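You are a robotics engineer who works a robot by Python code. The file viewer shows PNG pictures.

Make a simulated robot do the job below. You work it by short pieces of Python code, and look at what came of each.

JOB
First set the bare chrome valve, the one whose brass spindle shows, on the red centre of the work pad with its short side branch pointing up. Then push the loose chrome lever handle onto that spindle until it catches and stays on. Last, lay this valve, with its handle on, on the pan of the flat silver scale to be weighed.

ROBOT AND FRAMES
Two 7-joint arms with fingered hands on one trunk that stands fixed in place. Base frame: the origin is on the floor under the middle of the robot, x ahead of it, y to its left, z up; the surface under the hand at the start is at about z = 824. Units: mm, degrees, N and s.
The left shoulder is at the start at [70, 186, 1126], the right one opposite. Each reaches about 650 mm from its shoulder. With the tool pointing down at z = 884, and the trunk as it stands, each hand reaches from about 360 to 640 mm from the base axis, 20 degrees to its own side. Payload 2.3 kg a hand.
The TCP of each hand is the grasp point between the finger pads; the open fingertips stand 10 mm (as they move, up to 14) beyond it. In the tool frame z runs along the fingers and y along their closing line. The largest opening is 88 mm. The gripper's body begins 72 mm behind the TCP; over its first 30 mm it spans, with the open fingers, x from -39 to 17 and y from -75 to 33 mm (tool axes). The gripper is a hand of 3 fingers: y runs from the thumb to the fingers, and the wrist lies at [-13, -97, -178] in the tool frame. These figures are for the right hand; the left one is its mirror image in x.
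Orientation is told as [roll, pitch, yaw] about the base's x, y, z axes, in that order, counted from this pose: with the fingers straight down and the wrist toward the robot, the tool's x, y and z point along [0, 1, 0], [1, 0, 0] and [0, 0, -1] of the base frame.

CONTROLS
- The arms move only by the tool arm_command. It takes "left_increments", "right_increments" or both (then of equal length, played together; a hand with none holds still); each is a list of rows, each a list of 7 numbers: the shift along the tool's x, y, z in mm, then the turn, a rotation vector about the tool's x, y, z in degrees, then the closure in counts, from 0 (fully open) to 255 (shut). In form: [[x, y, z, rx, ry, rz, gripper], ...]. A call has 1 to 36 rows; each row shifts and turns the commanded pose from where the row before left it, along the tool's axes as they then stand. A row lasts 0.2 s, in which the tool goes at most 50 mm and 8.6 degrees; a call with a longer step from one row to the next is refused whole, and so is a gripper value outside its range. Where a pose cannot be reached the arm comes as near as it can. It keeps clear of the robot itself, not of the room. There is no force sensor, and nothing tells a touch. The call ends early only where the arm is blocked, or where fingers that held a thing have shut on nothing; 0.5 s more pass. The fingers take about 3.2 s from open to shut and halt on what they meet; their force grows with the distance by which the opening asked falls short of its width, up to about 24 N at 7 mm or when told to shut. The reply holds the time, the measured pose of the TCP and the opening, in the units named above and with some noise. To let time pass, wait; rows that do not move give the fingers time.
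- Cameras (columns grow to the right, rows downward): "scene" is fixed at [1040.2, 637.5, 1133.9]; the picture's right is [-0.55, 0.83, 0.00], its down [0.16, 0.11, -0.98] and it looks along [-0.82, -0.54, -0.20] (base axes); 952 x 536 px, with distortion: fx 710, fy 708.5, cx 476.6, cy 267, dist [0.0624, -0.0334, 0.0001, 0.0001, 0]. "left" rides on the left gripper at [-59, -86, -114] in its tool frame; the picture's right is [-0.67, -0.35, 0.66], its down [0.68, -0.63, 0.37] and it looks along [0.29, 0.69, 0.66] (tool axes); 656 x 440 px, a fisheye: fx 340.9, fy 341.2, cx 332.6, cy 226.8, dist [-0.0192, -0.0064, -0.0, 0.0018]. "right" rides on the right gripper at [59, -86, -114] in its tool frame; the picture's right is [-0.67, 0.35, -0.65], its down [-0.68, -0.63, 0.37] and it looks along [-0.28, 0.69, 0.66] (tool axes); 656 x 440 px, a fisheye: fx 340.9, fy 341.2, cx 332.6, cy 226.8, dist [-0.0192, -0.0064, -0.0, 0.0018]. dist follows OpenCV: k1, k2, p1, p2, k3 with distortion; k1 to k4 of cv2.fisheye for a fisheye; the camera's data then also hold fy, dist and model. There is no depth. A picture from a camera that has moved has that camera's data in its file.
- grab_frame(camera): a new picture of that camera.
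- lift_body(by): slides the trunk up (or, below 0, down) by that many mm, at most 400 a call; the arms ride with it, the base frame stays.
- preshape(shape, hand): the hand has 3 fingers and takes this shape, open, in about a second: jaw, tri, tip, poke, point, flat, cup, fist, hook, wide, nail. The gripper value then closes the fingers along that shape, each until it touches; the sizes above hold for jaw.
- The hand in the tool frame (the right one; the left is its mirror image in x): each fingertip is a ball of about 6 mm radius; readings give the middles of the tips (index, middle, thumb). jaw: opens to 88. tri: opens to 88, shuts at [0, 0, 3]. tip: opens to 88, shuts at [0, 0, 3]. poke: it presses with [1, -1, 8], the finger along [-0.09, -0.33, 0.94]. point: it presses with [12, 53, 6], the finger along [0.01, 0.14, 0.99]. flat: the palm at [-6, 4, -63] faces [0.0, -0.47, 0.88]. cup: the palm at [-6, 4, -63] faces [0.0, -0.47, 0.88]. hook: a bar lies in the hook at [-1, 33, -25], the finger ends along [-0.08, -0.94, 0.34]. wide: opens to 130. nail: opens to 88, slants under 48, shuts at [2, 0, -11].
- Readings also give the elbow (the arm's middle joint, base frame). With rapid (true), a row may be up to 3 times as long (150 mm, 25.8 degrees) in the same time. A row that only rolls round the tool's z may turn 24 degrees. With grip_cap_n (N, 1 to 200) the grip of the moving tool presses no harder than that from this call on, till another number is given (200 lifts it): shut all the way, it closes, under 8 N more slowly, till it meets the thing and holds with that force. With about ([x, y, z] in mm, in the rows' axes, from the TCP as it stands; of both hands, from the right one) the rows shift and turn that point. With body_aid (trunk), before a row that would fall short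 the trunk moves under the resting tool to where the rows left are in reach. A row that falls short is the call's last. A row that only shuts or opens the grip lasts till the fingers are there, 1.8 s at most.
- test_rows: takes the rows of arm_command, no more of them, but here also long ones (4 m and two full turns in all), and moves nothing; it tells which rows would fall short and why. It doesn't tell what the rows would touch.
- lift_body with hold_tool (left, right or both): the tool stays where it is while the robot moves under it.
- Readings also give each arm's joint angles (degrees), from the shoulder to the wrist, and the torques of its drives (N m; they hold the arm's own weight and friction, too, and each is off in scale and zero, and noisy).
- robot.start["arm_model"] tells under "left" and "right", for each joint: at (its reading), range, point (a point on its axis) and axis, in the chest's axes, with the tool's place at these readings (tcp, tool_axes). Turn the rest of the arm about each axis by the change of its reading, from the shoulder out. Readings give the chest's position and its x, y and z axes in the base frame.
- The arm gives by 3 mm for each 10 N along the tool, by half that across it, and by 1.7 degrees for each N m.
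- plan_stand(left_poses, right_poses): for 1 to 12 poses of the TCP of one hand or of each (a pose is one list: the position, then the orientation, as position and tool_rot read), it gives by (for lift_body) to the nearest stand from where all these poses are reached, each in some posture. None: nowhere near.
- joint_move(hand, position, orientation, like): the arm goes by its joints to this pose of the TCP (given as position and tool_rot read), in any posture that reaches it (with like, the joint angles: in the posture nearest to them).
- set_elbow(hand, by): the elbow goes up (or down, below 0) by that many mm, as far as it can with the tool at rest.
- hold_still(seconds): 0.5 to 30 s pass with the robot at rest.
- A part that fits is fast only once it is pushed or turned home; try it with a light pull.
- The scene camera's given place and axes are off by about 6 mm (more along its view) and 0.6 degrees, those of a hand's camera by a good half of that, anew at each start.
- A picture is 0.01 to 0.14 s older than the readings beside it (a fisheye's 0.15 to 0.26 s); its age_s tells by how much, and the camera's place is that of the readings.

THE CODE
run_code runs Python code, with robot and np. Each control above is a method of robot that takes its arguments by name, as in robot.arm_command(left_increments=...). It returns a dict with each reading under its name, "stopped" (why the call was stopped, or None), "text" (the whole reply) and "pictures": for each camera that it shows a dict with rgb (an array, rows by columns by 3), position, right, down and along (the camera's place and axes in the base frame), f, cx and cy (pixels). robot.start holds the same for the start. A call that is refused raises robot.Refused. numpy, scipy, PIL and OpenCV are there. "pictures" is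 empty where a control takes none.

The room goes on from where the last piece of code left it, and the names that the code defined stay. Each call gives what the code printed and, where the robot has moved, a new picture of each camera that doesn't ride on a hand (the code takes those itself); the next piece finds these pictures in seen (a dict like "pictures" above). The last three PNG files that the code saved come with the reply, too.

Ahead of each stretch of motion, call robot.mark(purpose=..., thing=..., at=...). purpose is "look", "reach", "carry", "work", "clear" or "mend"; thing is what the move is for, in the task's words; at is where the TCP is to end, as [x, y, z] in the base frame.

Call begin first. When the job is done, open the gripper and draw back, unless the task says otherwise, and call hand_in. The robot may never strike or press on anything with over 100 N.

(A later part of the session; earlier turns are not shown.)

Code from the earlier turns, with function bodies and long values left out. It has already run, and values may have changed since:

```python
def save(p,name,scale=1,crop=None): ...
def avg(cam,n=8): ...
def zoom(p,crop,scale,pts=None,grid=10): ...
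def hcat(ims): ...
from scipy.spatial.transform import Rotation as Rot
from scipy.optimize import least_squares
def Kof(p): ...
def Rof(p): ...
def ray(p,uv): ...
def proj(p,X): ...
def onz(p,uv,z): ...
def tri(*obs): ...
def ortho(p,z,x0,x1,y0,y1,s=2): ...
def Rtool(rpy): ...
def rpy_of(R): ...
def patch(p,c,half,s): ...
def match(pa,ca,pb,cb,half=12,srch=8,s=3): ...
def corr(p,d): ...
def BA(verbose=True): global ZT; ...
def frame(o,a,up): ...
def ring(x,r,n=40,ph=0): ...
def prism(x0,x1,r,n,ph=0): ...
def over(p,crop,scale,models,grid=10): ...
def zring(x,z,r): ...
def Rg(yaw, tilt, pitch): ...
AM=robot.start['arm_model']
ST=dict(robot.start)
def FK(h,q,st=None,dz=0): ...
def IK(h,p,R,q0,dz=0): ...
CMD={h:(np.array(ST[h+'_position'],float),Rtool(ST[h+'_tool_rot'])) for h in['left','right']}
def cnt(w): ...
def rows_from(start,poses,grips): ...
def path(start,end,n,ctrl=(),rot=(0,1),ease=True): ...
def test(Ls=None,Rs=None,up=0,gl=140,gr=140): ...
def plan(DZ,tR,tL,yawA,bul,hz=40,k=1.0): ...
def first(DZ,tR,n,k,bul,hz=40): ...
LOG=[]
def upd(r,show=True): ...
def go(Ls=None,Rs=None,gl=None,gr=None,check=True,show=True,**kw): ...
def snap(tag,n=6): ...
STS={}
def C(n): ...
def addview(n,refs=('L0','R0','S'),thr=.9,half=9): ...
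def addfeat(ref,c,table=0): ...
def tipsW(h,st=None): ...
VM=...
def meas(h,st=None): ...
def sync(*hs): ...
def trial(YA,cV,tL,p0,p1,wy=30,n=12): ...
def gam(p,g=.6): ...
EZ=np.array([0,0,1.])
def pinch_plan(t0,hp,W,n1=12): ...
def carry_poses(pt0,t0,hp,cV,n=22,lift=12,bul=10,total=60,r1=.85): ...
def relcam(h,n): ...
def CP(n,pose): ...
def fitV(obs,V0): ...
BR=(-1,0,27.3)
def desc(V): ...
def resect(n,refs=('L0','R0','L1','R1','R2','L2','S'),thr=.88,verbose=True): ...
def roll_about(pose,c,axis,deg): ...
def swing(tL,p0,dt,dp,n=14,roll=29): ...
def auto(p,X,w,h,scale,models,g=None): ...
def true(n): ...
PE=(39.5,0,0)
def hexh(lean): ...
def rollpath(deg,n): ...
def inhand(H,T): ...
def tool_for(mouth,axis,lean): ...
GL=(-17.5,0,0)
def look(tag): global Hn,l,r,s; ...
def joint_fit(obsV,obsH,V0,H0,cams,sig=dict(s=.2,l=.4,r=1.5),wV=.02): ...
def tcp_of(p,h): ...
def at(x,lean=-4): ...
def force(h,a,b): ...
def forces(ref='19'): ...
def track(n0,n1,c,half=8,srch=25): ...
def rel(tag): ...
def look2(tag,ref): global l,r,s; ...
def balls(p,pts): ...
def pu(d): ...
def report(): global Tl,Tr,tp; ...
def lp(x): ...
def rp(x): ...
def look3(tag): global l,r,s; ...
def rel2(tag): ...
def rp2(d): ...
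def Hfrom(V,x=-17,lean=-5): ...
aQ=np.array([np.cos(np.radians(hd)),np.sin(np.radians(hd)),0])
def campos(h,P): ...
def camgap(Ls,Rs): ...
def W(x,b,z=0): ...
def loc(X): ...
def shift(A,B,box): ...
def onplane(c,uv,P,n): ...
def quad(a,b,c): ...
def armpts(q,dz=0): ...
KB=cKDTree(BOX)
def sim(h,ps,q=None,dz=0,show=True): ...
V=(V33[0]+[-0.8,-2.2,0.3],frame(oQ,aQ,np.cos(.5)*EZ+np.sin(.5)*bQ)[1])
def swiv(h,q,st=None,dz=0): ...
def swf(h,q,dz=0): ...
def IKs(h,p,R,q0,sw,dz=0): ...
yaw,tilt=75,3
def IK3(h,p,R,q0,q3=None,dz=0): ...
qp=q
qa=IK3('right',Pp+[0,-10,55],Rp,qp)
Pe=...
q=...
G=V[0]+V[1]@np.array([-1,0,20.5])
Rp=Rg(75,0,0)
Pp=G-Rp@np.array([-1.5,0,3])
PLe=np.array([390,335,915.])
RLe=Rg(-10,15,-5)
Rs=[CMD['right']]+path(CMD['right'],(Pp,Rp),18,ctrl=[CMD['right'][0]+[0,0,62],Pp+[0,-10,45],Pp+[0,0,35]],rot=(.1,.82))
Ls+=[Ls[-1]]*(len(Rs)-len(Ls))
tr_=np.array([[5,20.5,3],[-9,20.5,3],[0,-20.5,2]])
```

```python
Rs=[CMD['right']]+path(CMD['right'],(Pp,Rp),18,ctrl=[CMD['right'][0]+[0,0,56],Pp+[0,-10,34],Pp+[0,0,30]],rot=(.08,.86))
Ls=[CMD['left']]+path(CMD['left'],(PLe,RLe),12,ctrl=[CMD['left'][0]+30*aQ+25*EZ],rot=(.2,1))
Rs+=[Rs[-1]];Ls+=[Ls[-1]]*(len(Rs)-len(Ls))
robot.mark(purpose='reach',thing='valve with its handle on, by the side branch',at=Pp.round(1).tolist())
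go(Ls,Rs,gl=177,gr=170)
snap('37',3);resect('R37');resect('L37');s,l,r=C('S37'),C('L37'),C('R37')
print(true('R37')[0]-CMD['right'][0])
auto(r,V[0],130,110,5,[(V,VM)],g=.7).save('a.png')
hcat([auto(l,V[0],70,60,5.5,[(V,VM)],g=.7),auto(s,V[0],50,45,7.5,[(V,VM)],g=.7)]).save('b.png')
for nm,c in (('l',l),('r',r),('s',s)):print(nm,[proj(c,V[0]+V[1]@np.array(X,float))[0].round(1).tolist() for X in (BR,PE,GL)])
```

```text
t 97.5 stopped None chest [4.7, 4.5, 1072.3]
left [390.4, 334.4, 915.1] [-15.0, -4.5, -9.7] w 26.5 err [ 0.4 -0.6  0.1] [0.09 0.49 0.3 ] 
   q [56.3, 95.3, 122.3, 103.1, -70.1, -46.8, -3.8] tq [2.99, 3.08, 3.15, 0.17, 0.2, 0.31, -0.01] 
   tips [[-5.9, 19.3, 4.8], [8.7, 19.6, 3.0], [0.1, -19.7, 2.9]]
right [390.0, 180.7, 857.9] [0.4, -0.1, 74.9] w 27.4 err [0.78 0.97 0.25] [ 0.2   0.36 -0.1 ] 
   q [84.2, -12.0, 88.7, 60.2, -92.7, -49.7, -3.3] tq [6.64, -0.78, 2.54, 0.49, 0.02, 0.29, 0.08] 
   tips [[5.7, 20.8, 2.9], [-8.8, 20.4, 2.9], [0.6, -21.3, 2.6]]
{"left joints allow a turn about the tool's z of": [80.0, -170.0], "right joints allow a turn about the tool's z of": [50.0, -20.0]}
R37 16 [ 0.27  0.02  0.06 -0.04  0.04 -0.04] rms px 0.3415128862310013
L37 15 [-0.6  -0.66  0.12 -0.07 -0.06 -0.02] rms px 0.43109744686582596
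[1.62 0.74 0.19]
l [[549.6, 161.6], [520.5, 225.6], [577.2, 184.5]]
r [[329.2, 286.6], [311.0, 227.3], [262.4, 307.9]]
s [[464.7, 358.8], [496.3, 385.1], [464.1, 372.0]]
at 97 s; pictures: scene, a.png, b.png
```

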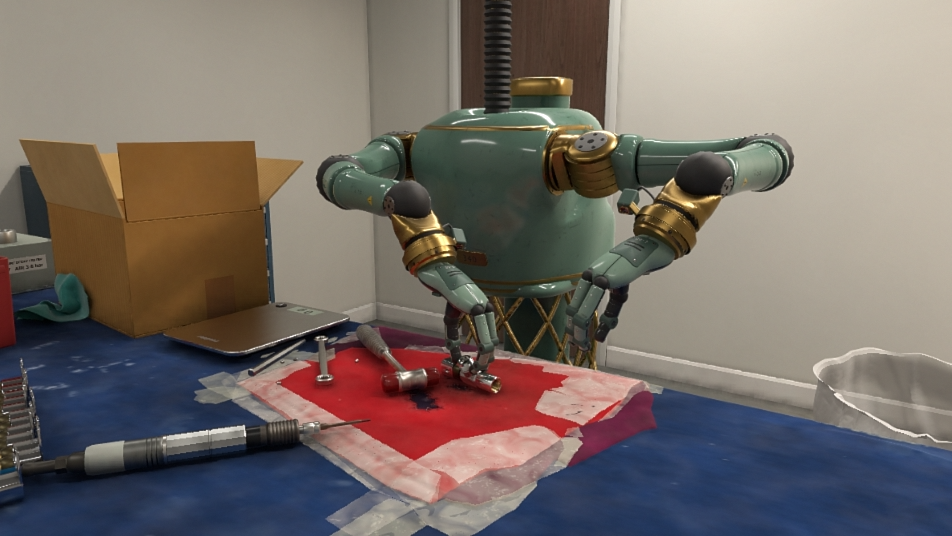

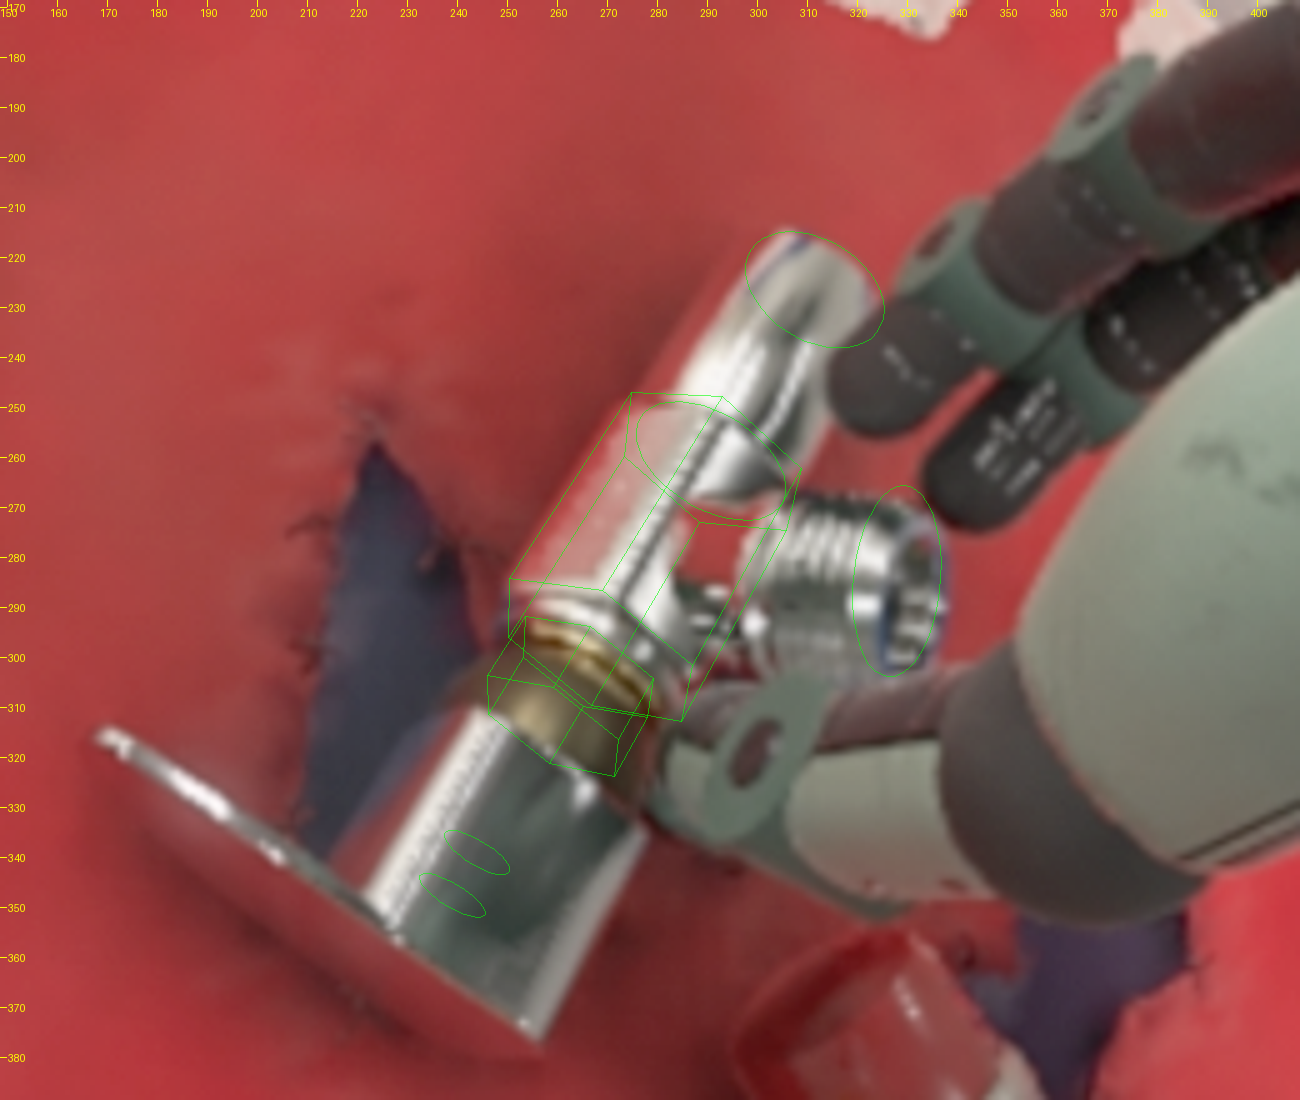

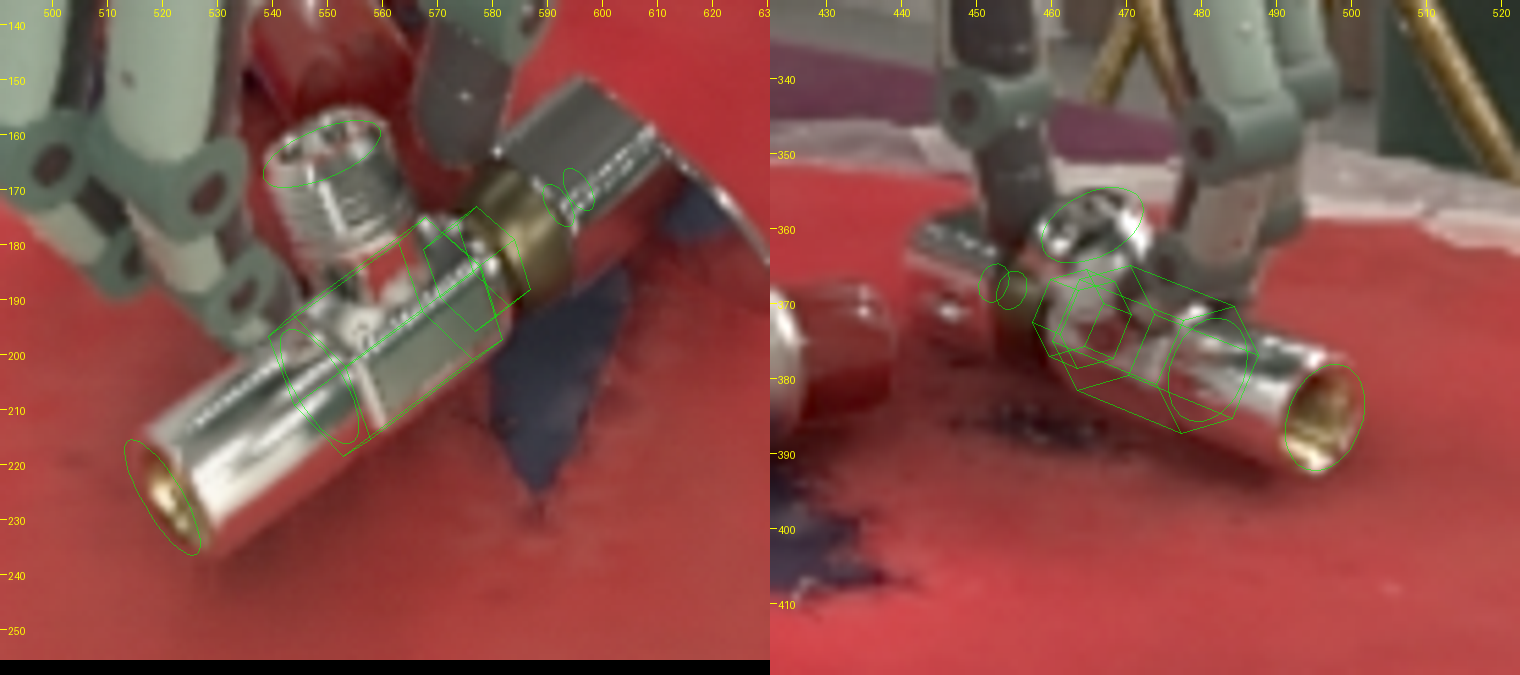

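```python
V37=fitV([(r,BR,(330.5,287)),(l,BR,(549.7,161)),(s,BR,(464.6,359)),(l,PE,(521.5,225)),(s,PE,(496.5,385.2)),(r,PE,(309.5,226.5)),(r,GL,(262.5,307.5)),(l,GL,(577.5,184))],V)
desc(V37)
p,R=true('R37')
for sdist in(16,20.5,27.3):print(R.T@(V37[0]+V37[1]@np.array([-1,0,sdist])-p))
print(tri((r,(324,246)),(l,(541,193))), p+np.array(ST['right_fingertips'])@R.T)
print(proj(r,p+np.array(ST['right_fingertips'])@R.T),proj(l,p+np.array(ST['right_fingertips'])@R.T),proj(s,p+np.array(ST['right_fingertips'])@R.T))
```

```text
res [-0.4 -0.  -0.5  0.1 -0.1 -0.3 -0.   0.8  0.  -0.5  0.6  0.2 -0.1  0.2  0.3 -0.4]
o [380.88 182.59 837.36] heading 75.7 elev -0.7 lean 30.6
[ 1.97 -1.27  6.71]
[-0.31 -1.19  2.83]
[-3.74 -1.07 -3.04]
(array([388.69, 200.44, 854.41]), [[-3.5, -1.1], [-1.7, -2.0]]) [[390.75 202.04 854.96]
 [404.65 197.87 854.89]
 [384.69 160.07 855.24]]
[[325.08 243.82]
 [344.64 264.02]
 [296.62 319.59]] [[535.58 190.64]
 [523.23 178.31]
 [572.53 156.89]] [[482.87 366.52]
 [473.13 369.27]
 [456.42 358.14]]
at 97 s; pictures: none, as the robot has not moved
```

```python
Pp2=Pp+Rp@np.array([.9,-1.0,0])
robot.mark(purpose='carry',thing='valve with its handle on, to the pan of the scale',at=[395,-190,870])
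go(None,[(Pp2,Rp)]*5,gr=255)
snap('38',3)
print(ST['right_width'])
assert 11<ST['right_width']<19
Pa=Pp2+[0,-8,55]
Rs=path(CMD['right'],(Pa,Rp),8,ctrl=[Pp2+[0,0,22]])
go(None,Rs+[Rs[-1]])
snap('39',3);resect('R39');resect('L39');s,l,r=C('S39'),C('L39'),C('R39')
hcat([zoom(gam(C('R'+t)),(150,190,400,400),3.1) for t in('38','39')]).save('a.png')
hcat([auto(l,V[0]+[0,-8,55],80,60,5,[],g=.7),auto(s,V[0]+[0,-8,55],50,45,7,[],g=.7)]).save('b.png')
```

```text
t 98.9 stopped None chest [4.6, 3.1, 1071.5]
left [390.4, 334.4, 915.2] [-15.0, -4.5, -9.7] w 26.5 err [ 0.4 -0.6  0.2] [0.09 0.49 0.3 ] 
   q [56.4, 95.2, 122.4, 102.9, -70.1, -47.0, -3.8] tq [2.95, 2.55, 2.95, -0.03, 0.27, 0.21, -0.03] 
   tips [[-5.9, 19.3, 4.8], [8.7, 19.6, 3.0], [0.1, -19.7, 2.9]]
right [388.8, 178.5, 857.9] [0.4, -0.1, 74.9] w 11.3 err [ 0.71 -0.5   0.25] [ 0.2   0.36 -0.1 ] 
   q [83.8, -11.6, 89.6, 61.1, -94.0, -50.5, -2.7] tq [6.22, -1.1, 2.63, -0.13, 0.02, 0.35, -0.04] 
   tips [[4.7, 10.4, 3.1], [-9.2, 14.2, 3.5], [1.3, -11.9, 2.7]]
{"right joints allow a turn about the tool's z of": [50.0, -20.0]}
11.3
t 100.7 stopped stopped in row 8 (right hand): the held thing left the tool; the commanded pose is now the measured one chest [5.0, 3.4, 1071.4]
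left [390.8, 334.7, 914.9] [-15.0, -4.5, -9.7] w 26.5 err [ 0.8 -0.3 -0.1] [0.09 0.49 0.3 ] 
   q [56.4, 95.2, 122.4, 102.9, -70.0, -47.1, -3.8] tq [2.54, 3.24, 2.97, 0.24, 0.21, 0.36, -0.03] 
   tips [[-5.9, 19.3, 4.8], [8.7, 19.6, 3.0], [0.1, -19.7, 2.9]]
right [388.0, 171.7, 908.5] [0.4, -0.1, 74.9] w 0.1 err [-0.09  0.7  -4.15] [ 0.2   0.36 -0.1 ] 
   q [90.1, -9.4, 94.4, 64.7, -91.1, -56.6, -1.0] tq [6.52, -0.76, 2.76, 0.19, 0.09, 0.28, 0.07] 
   tips [[4.6, 3.6, 3.6], [-8.7, 3.5, 2.8], [-0.5, -4.3, 3.5]]
{"right joints allow a turn about the tool's z of": [60.0, -20.0], 'stopped in row 8 (right hand)': 'the held thing left the tool; the commanded pose is now the measured one'}
Traceback (most recent call last):
  File "code95", line 9, in <module>
    go(None,Rs+[Rs[-1]])
    ~~^^^^^^^^^^^^^^^^^^
  File "code12", line 28, in go
    if r['stopped']:raise Exception(r['text'])
                    ^^^^^^^^^^^^^^^^^^^^^^^^^^
Exception: t: 100.7
left_position: [390.8, 334.7, 914.9]
left_tool_rot: [-15.0, -4.5, -9.7]
left_width: 26.5
left_shape: jaw
left_fingertips: [[-5.9, 19.3, 4.8], [8.7, 19.6, 3.0], [0.1, -19.7, 2.9]]
left_joint angles: [56.4, 95.2, 122.4, 102.9, -70.0, -47.1, -3.8]
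left_joint torques: [2.54, 3.24, 2.97, 0.24, 0.21, 0.36, -0.03]
left_elbow: [76.4, 416.2, 1083.3]
right_position: [388.0, 171.7, 908.5]
right_tool_rot: [0.4, -0.1, 74.9]
right_width: 0.1
right_shape: jaw
right_fingertips: [[4.6, 3.6, 3.6], [-8.7, 3.5, 2.8], [-0.5, -4.3, 3.5]]
right_joint angles: [90.1, -9.4, 94.4, 64.7, -91.1, -56.6, -1.0]
right_joint torques: [6.52, -0.76, 2.76, 0.19, 0.09, 0.28, 0.07]
right_elbow: [292.2, -125.1, 1073.7]
right joints allow a turn about the tool's z of: [60.0, -20.0]
trunk travel left (down, up): [-629.0, 211.0]
chest position: [5.0, 3.4, 1071.4]
chest axes: [[1.0, 0.0, -0.0042], [0.0, 1.0, -0.0038], [0.0042, 0.0038, 1.0]]
stopped in row 8 (right hand): the held thing left the tool; the commanded pose is now the measured one
at 101 s; pictures: scene
```

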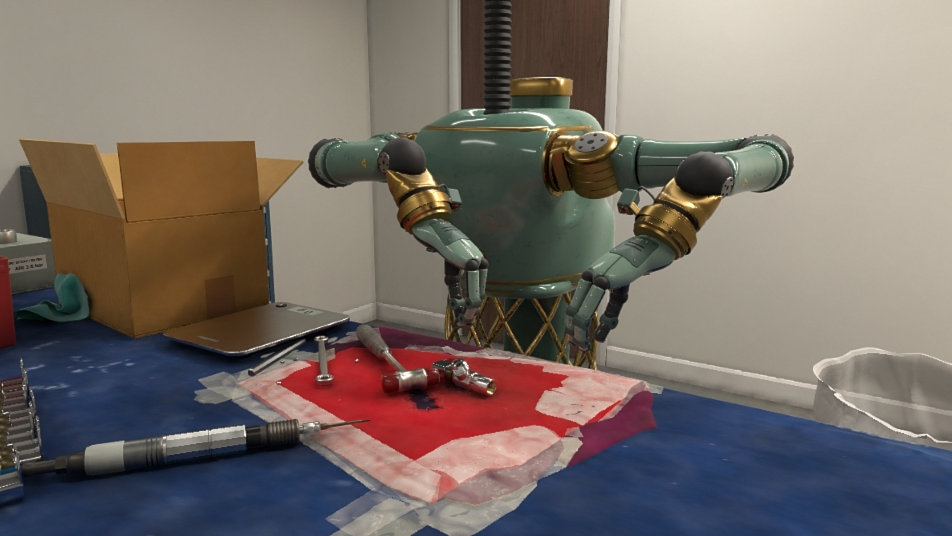

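```python
sync()
snap('39',3);resect('R39');resect('L39');resect('R38');resect('L38');s,l,r=C('S39'),C('L39'),C('R39')
hcat([zoom(gam(C('R38')),(150,190,400,400),3.6),auto(r,V[0],70,80,4.6,[(V37,VM)],g=.7)]).save('a.png')
hcat([auto(C('L38'),V[0],70,60,5.5,[],g=.7),auto(C('S38'),V[0],50,45,7.5,[],g=.7)]).save('b.png')
hcat([auto(l,V[0],70,60,5.5,[],g=.7),auto(s,V[0],50,45,7.5,[],g=.7)]).save('c.png')
print(true('R39')[0],CMD['right'][0])
```

```text
R39 19 [-1.46  0.71  2.31 -0.11  0.01 -0.08] rms px 0.2812557070822919
L39 18 [-0.72 -0.45  0.24 -0.05  0.02 -0.03] rms px 0.5279737508901907
R38 17 [ 0.51  1.23 -0.87 -0.1   0.03 -0.07] rms px 0.5409743726029665
L38 17 [-1.09 -0.33  0.02  0.01  0.06 -0.16] rms px 0.42489015808218766
[389.66 173.04 905.33] [388.  171.7 908.5]
at 101 s; pictures: a.png, b.png, c.png
```

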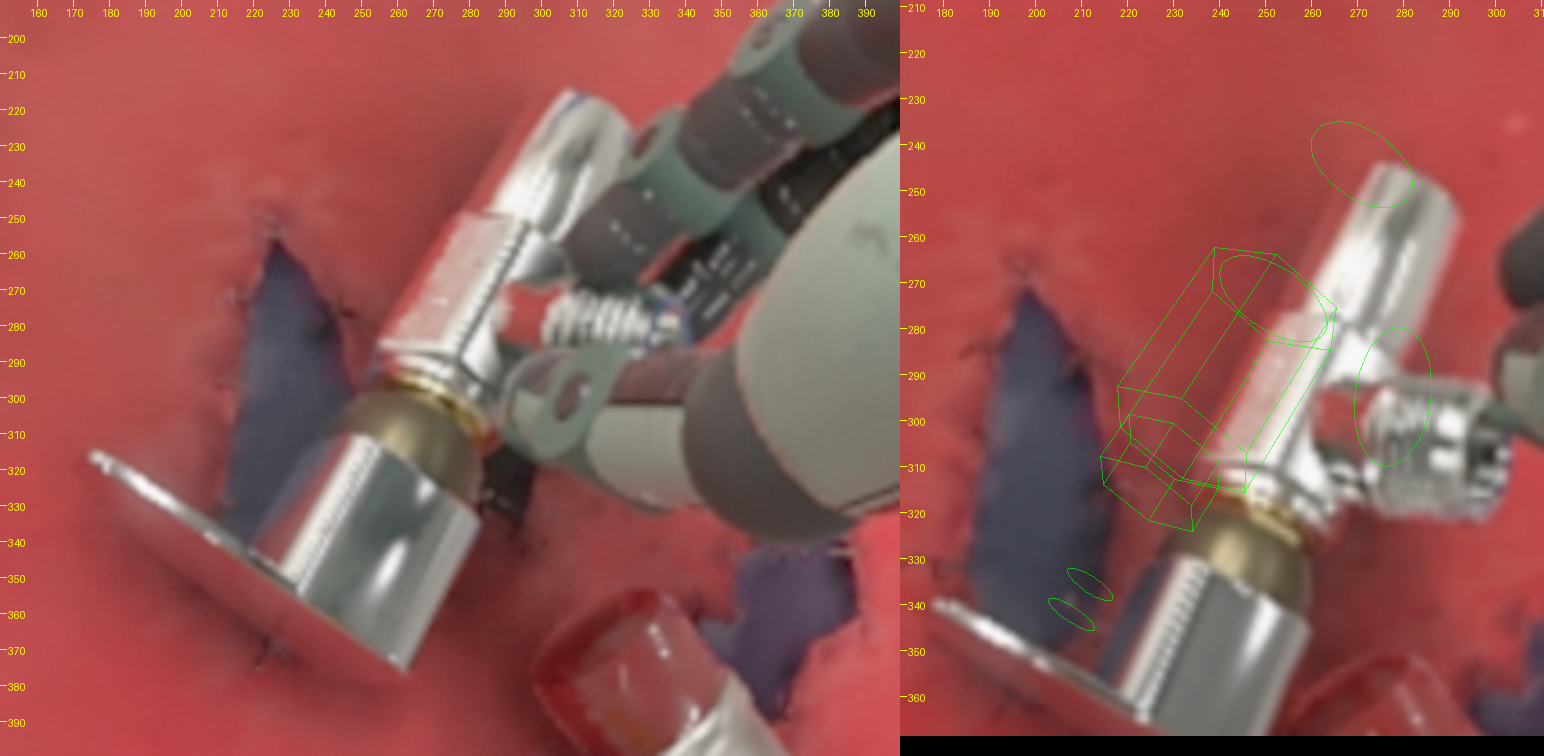

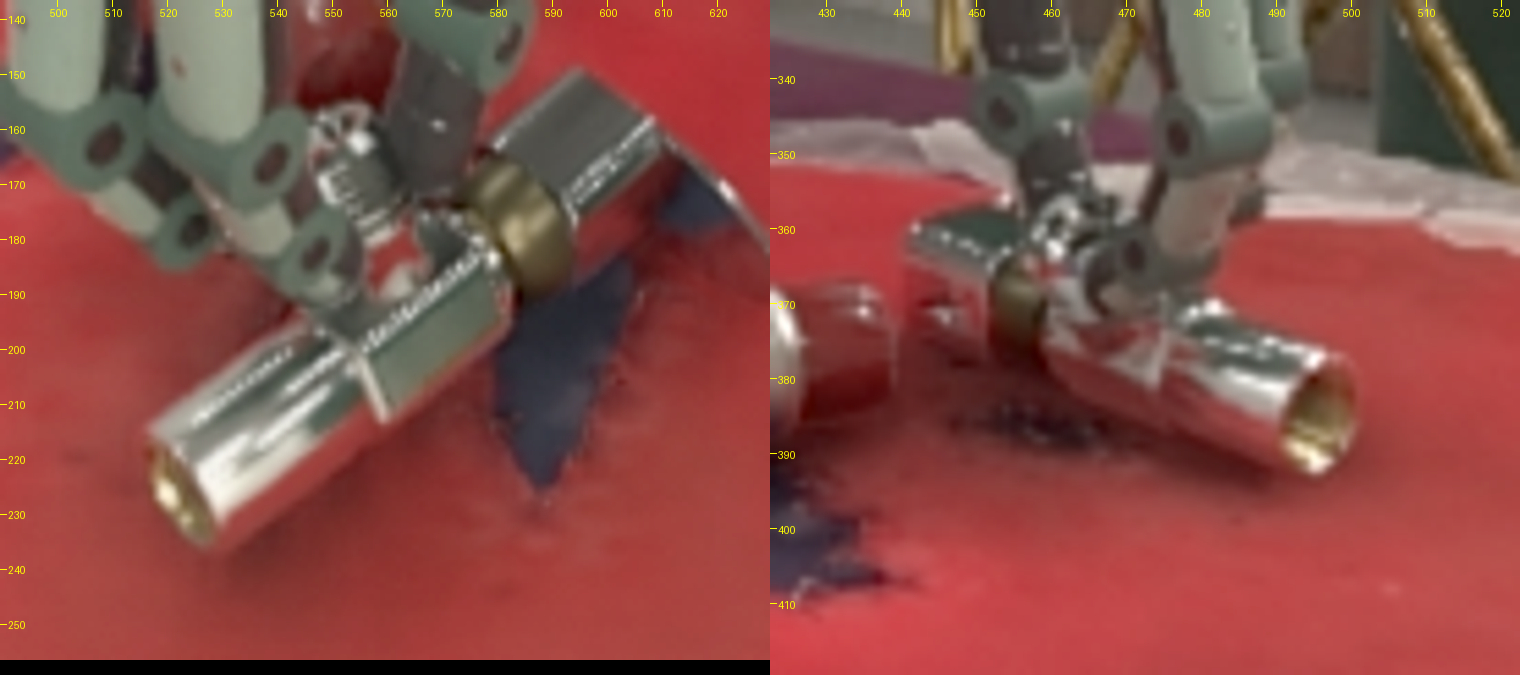

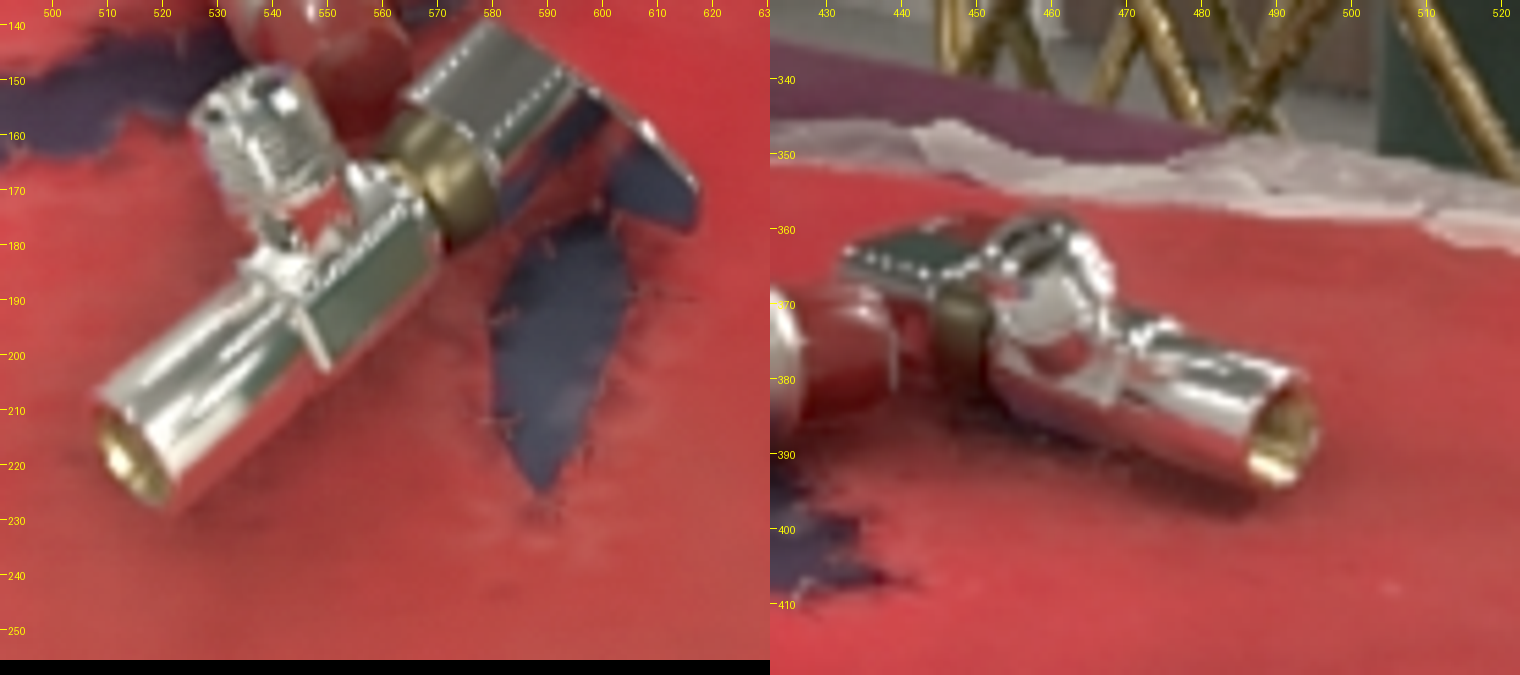

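```python
for g in LOG[6:12]:print(g['t'],g['left_shape'],g['left_position'],g['left_tool_rot'],g['left_width'],g['left_fingertips'])
print({k:STS[k]['t'] for k in STS})
V39=fitV([(r,BR,(298,306)),(l,BR,(535.5,153)),(s,BR,(457,362.5)),(l,PE,(515,217)),(s,PE,(490.8,387.5)),(r,PE,(281.5,253)),(r,GL,(247,324)),(l,GL,(565,172.5))],V37)
desc(V39)
hcat([auto(r,V39[0],70,80,4.6,[(V39,VM)],g=.7),auto(l,V39[0],60,60,4,[(V39,VM)],g=.7),auto(s,V39[0],35,35,6,[(V39,VM)],g=.7)]).save('a.png')
tg=[k for k in STS if 19<STS[k]['t']<32]
hcat([zoom(gam(C('L'+t)),(250,190,480,400),2.2) for t in tg[-3:]]).save('b.png')
hcat([auto(C('S'+t),np.array(STS[t]['left_position']),50,50,5,[],g=.7) for t in tg[-3:]]).save('c.png')
```

```text
18.5 tip [385.7, 350.0, 861.6] [40.1, -0.2, 51.5] 34.6 [[-0.3, 21.4, 3.6], [7.7, -3.1, -39.5], [0.3, -24.0, 2.3]]
19.9 tip [386.1, 351.7, 836.7] [40.1, -0.2, 51.5] 30.1 [[0.1, 20.1, 2.9], [7.7, -3.1, -39.5], [0.0, -20.2, 2.4]]
21.9 tip [386.3, 351.5, 837.0] [40.1, -0.2, 51.5] 11.9 [[-0.9, 10.5, 4.6], [7.4, -2.8, -45.8], [0.1, -14.9, 2.4]]
28.8 tip [381.7, 168.9, 861.1] [-20.1, 0.0, 77.0] 13.5 [[0.3, 11.9, 3.0], [6.1, -1.8, -49.4], [-0.6, -15.0, 3.1]]
31.3 tip [381.4, 170.5, 855.2] [-20.1, 0.0, 76.9] 31.7 [[0.0, 21.7, 2.4], [6.6, -3.7, -39.7], [-0.8, -22.8, 3.7]]
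35.2 tip [386.0, 208.3, 885.0] [-11.9, 6.9, -13.4] 61.1 [[0.4, 36.1, 2.4], [6.9, -4.4, -38.8], [-0.3, -37.2, 3.5]]
{'1': 1.3, '2': 5.9, '3': 7.5, '4': 9.6, '5': 13.0, '6': 13.9, '7': 18.5, '8': 19.9, '9': 21.9, '10': 28.8, '11': 31.3, '12': 36.1, '13': 39.8, '14': 40.6, '15': 44.6, '16': 48.1, '17': 50.6, '18': 53.1, '19': 55.4, '20': 57.1, '21': 58.4, '22': 59.8, '23': 63.8, '24': 66.6, '25': 68.5, '26': 70.2, '27': 75.5, '28': 78.4, '29': 80.0, '30': 81.8, '31': 83.5, '32': 85.4, '33': 85.4, '34': 89.0, '35': 90.9, '36': 92.3, '37': 97.5, '38': 98.9, '39': 100.7}
res [-0.5  0.7 -0.6 -0.4  0.4 -1.1 -1.5  0.8  0.4 -0.7 -0.8  0.2 -0.2  0.2  0.1 -0.2]
o [393.07 180.45 838.17] heading 80.4 elev -2.0 lean 32.5
at 101 s; pictures: a.png, b.png, c.png
```

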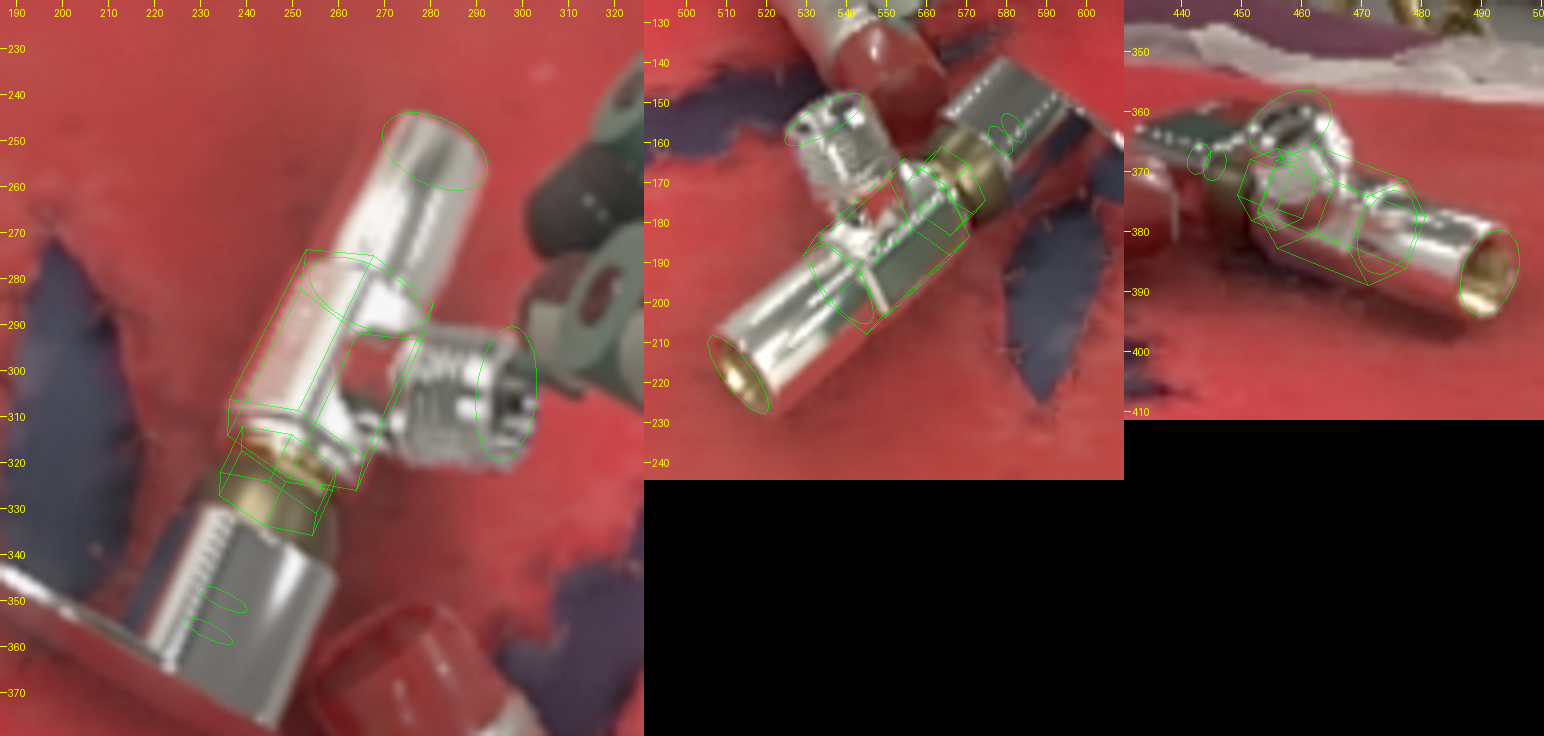

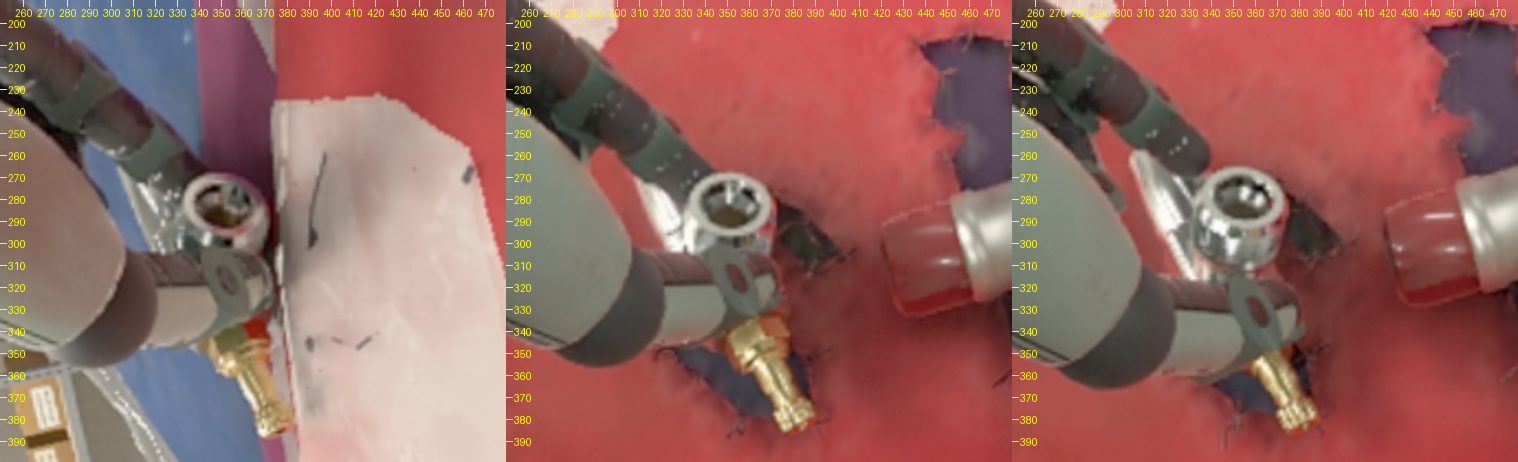

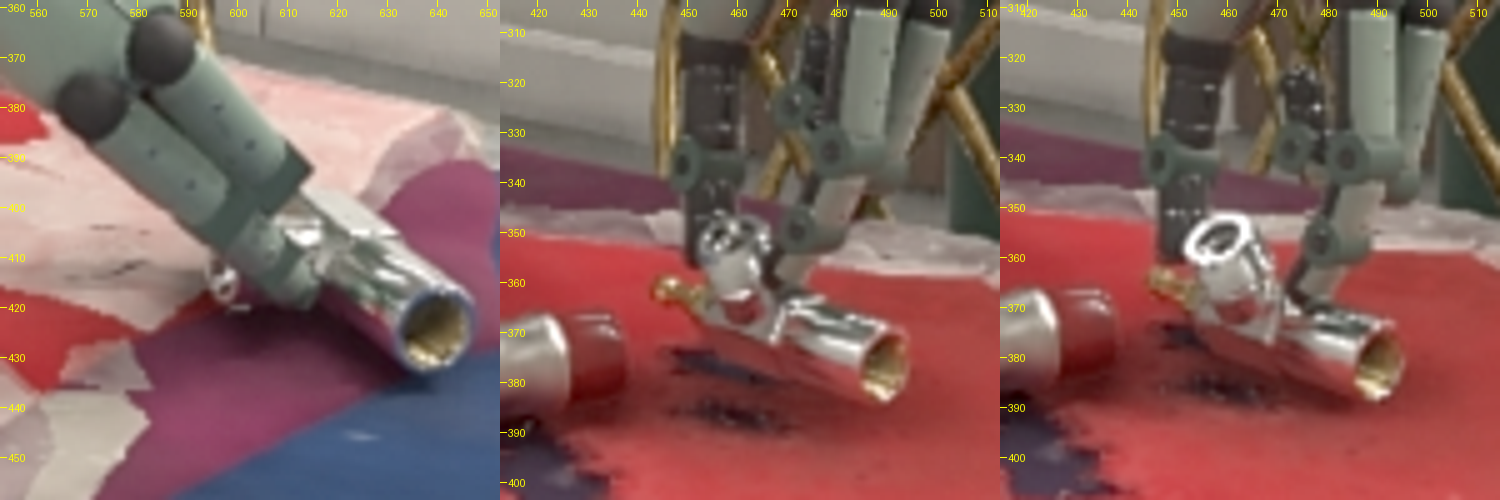

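```python
resect('L10');l10,s10=C('L10'),C('S10')
V10=fitV([(l10,BR,(351.5,282.5)),(s10,BR,(457.2,351.3)),(s10,PE,(486.6,382)),(l10,(-38.5,0,0),(381,376.5)),(s10,(-38.5,0,0),(442.6,361.8))],(np.array([377,170,842.]),V37[1]));desc(V10)
p,R=true('L10');print('tips in valve frame',((p+np.array(STS['10']['left_fingertips'])@R.T-V10[0])@V10[1]).round(1))
p,R=true('R38');print('failed grip',((p+np.array(STS['38']['right_fingertips'])@R.T-V37[0])@V37[1]).round(1))
G=V39[0]+V39[1]@np.array([-1,0,19.])
for tilt in(12,20):
  Rp=Rg(80,tilt,0);Pp=G-Rp@np.array([0,0,3])
  qp=IK3('right',Pp,Rp,ST['right_joint angles']);print('tilt',tilt,qp.round(0))
  for q3 in(60,50):
    q0=IK3('right',Pp,Rp,qp,q3);print(' q3',q3,q0.round(0),'sw',round(swf('right',q0)))
    for yaw2,xe,ye in((0,395,-185),(-25,395,-185)):
      Re=Rg(yaw2,tilt,0);Pe=np.array([xe,ye,Pp[2]+13])
      Rs2=path((Pp,Rp),(Pe,Re),24,ctrl=[Pp+[0,0,50],Pe+[0,0,40]],rot=(.1,.75))
      q=q0;out=[];dq=[]
      for p,R in Rs2:
        q1=IK3('right',p,R,q);dq.append(np.abs(q1-q).max());q=q1;out.append((KB.query(armpts(q))[0].min(),q[5],swf('right',q)))
      out=np.array(out);print('    ',yaw2,xe,ye,'box',out[:,0].min().round(0),'q6',out[:,1].max().round(0),'sw end',out[-1,2].round(0),'max dq',round(max(dq)),q.round(0))
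  qa=IK3('right',Pp+[0,-5,45],Rp,qp)
  for yaw2 in(15,0,-15):
   for q3 in(40,30,20):
    Re=Rg(yaw2,tilt,0);Pe=np.array([395,-188,Pp[2]+13])
    qb=IK3('right',Pe+[0,0,30],Re,[121,40,47,127,-120,-74,115],q3);qe=IK3('right',Pe,Re,qb)
    tr=[FK('right',qa+(qb-qa)*u) for u in np.linspace(0,1,11)];up=Rp.T@EZ
    print(' J',yaw2,q3,qb.round(0),'sw',round(swf('right',qb)),'box',min(KB.query(armpts(qa+(qb-qa)*u))[0].min() for u in np.linspace(0,1,11)).round(),KB.query(armpts(qe))[0].min().round(),'mid',tr[5][0].round(0),'minz',min(t[0][2] for t in tr).round(),'max tilt',max(np.degrees(np.arccos(min(1,(t[1]@up)[2]))) for t in tr).round())
```

```text
L10 15 [ 1.85 -1.06 -0.21  0.08  0.07 -0.1 ] rms px 0.4480243632138381
res [ 0.1 -1.6  2.2  0.4 -0.5 -0.7  1.6  1.9  3.1  0.2]
o [380.84 169.78 839.69] heading 73.2 elev -1.5 lean 17.4
tips in valve frame [[ 10.4   3.4  19.5]
 [ -6.2  38.8  57.3]
 [-16.4   0.7  19.7]]
failed grip [[  8.9   5.1  17.5]
 [ 12.6  -7.2  24.3]
 [-13.4   2.5  19.2]]
tilt 12 [  80.  -13.   94.   63. -110.  -53.   -6.]
 q3 60 [103. -18.  60.  63. -71. -29.  -6.] sw 36
     0 395 -185 box 30.0 q6 -28.0 sw end 18.0 max dq 14 [ 110.   50.   60.  130. -129.  -76.   84.]
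     -25 395 -185 box 27.0 q6 -29.0 sw end 23.0 max dq 17 [ 110.   38.   60.  121. -118.  -89.  107.]
 q3 50 [109. -22.  50.  63. -51. -22. -14.] sw 50
     0 395 -185 box 35.0 q6 -20.0 sw end 26.0 max dq 17 [ 118.   47.   50.  130. -128.  -70.   88.]
     -25 395 -185 box 52.0 q6 -21.0 sw end 32.0 max dq 21 [ 118.   33.   50.  121. -114.  -81.  111.]
 J 15 40 [ 134.   51.   40.  131. -122.  -55.   70.] sw 29 box 49.0 37.0 mid [471. -39. 914.] minz 900.0 max tilt 14.0
 J 15 30 [ 141.   44.   30.  131. -123.  -47.   76.] sw 38 box 62.0 46.0 mid [472. -31. 914.] minz 900.0 max tilt 16.0
 J 15 20 [ 147.   34.   20.  131. -125.  -37.   86.] sw 51 box 79.0 65.0 mid [470. -12. 910.] minz 900.0 max tilt 17.0
 J 0 40 [ 134.   42.   40.  130. -119.  -63.   88.] sw 35 box 66.0 47.0 mid [455. -23. 906.] minz 900.0 max tilt 12.0
 J 0 30 [ 141.   34.   30.  130. -118.  -53.   94.] sw 46 box 86.0 69.0 mid [454. -10. 904.] minz 900.0 max tilt 13.0
 J 0 20 [ 147.   22.   20.  130. -119.  -41.  103.] sw 61 box 110.0 97.0 mid [447.  12. 897.] minz 897.0 max tilt 13.0
 J -15 40 [ 133.   33.   40.  126. -111.  -68.  102.] sw 41 box 85.0 66.0 mid [439.  -8. 898.] minz 897.0 max tilt 10.0
 J -15 30 [ 141.   24.   30.  126. -108.  -57.  107.] sw 54 box 112.0 97.0 mid [434.   8. 893.] minz 893.0 max tilt 10.0
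 J -15 20 [ 147.   11.   20.  126. -105.  -43.  112.] sw 70 box 131.0 129.0 mid [422.  31. 882.] minz 882.0 max tilt 10.0
tilt 20 [  77.  -12.   94.   70. -125.  -56.    1.]
 q3 60 [104. -18.  60.  70. -96. -29.  16.] sw 36
     0 395 -185 box 25.0 q6 -28.0 sw end 20.0 max dq 10 [ 109.   43.   60.  128. -129.  -84.   85.]
     -25 395 -185 box 34.0 q6 -28.0 sw end 25.0 max dq 12 [ 109.   31.   60.  116. -114.  -94.  104.]
 q3 50 [112. -23.  50.  70. -83. -20.  15.] sw 52
     0 395 -185 box 41.0 q6 -19.0 sw end 29.0 max dq 13 [ 117.   39.   50.  128. -127.  -77.   90.]
     -25 395 -185 box 66.0 q6 -19.0 sw end 36.0 max dq 15 [ 117.   26.   50.  116. -109.  -85.  107.]
 J 15 40 [ 133.   44.   40.  133. -126.  -62.   75.] sw 34 box 62.0 43.0 mid [458. -24. 907.] minz 900.0 max tilt 12.0
 J 15 30 [ 140.   36.   30.  133. -126.  -53.   83.] sw 45 box 81.0 64.0 mid [456. -11. 904.] minz 900.0 max tilt 13.0
 J 15 20 [ 147.   24.   20.  133. -129.  -42.   94.] sw 60 box 105.0 92.0 mid [448.  11. 897.] minz 897.0 max tilt 13.0
 J 0 40 [ 133.   33.   40.  129. -117.  -68.   91.] sw 41 box 83.0 63.0 mid [442.  -7. 897.] minz 897.0 max tilt 9.0
 J 0 30 [ 140.   24.   30.  129. -115.  -57.   97.] sw 54 box 111.0 94.0 mid [435.   9. 892.] minz 892.0 max tilt 9.0
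 J 0 20 [ 147.   11.   20.  129. -115.  -43.  105.] sw 70 box 130.0 128.0 mid [421.  33. 880.] minz 880.0 max tilt 9.0
 J -15 40 [ 132.   24.   40.  122. -106.  -72.  101.] sw 47 box 104.0 86.0 mid [427.   5. 888.] minz 888.0 max tilt 8.0
 J -15 30 [ 140.   15.   30.  122. -102.  -59.  104.] sw 61 box 124.0 119.0 mid [417.  22. 880.] minz 880.0 max tilt 9.0
 J -15 20 [146.   2.  20. 122. -96. -44. 107.] sw 78 box 135.0 135.0 mid [399.  43. 865.] minz 864.0 max tilt 10.0
at 101 s; pictures: none, as the robot has not moved
```

```python
def balls(c,Xs,rad=6):
    out=[]
    for X in Xs:
        d=X-c['position'];d/=np.linalg.norm(d);u=np.cross(d,EZ);u/=np.linalg.norm(u);v=np.cross(d,u);t=np.linspace(0,2*np.pi,30)[:,None]
        out.append(X+rad*(np.cos(t)*u+np.sin(t)*v))
    return ((np.zeros(3),np.eye(3)),out)
p,R=true('R37');T=p+np.array([[5.3,20.5,2.9],[-8.8,20.4,2.9],[0.3,-21,2.6]])@R.T
hcat([auto(C('R37'),T.mean(0),55,65,6,[balls(C('R37'),T)],g=.7),auto(C('L37'),T.mean(0),45,40,9,[balls(C('L37'),T)],g=.7)]).save('a.png')
p,R=true('R39');T2_=p+np.array(STS['39']['right_fingertips'])@R.T
hcat([auto(C('S37'),T.mean(0),30,28,9,[balls(C('S37'),T)],g=.7),auto(s,T2_.mean(0),25,28,9,[balls(s,T2_)],g=.7),auto(l,T2_.mean(0),32,32,8,[balls(l,T2_)],g=.7)]).save('b.png')
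```

```text
at 101 s; pictures: a.png, b.png
```

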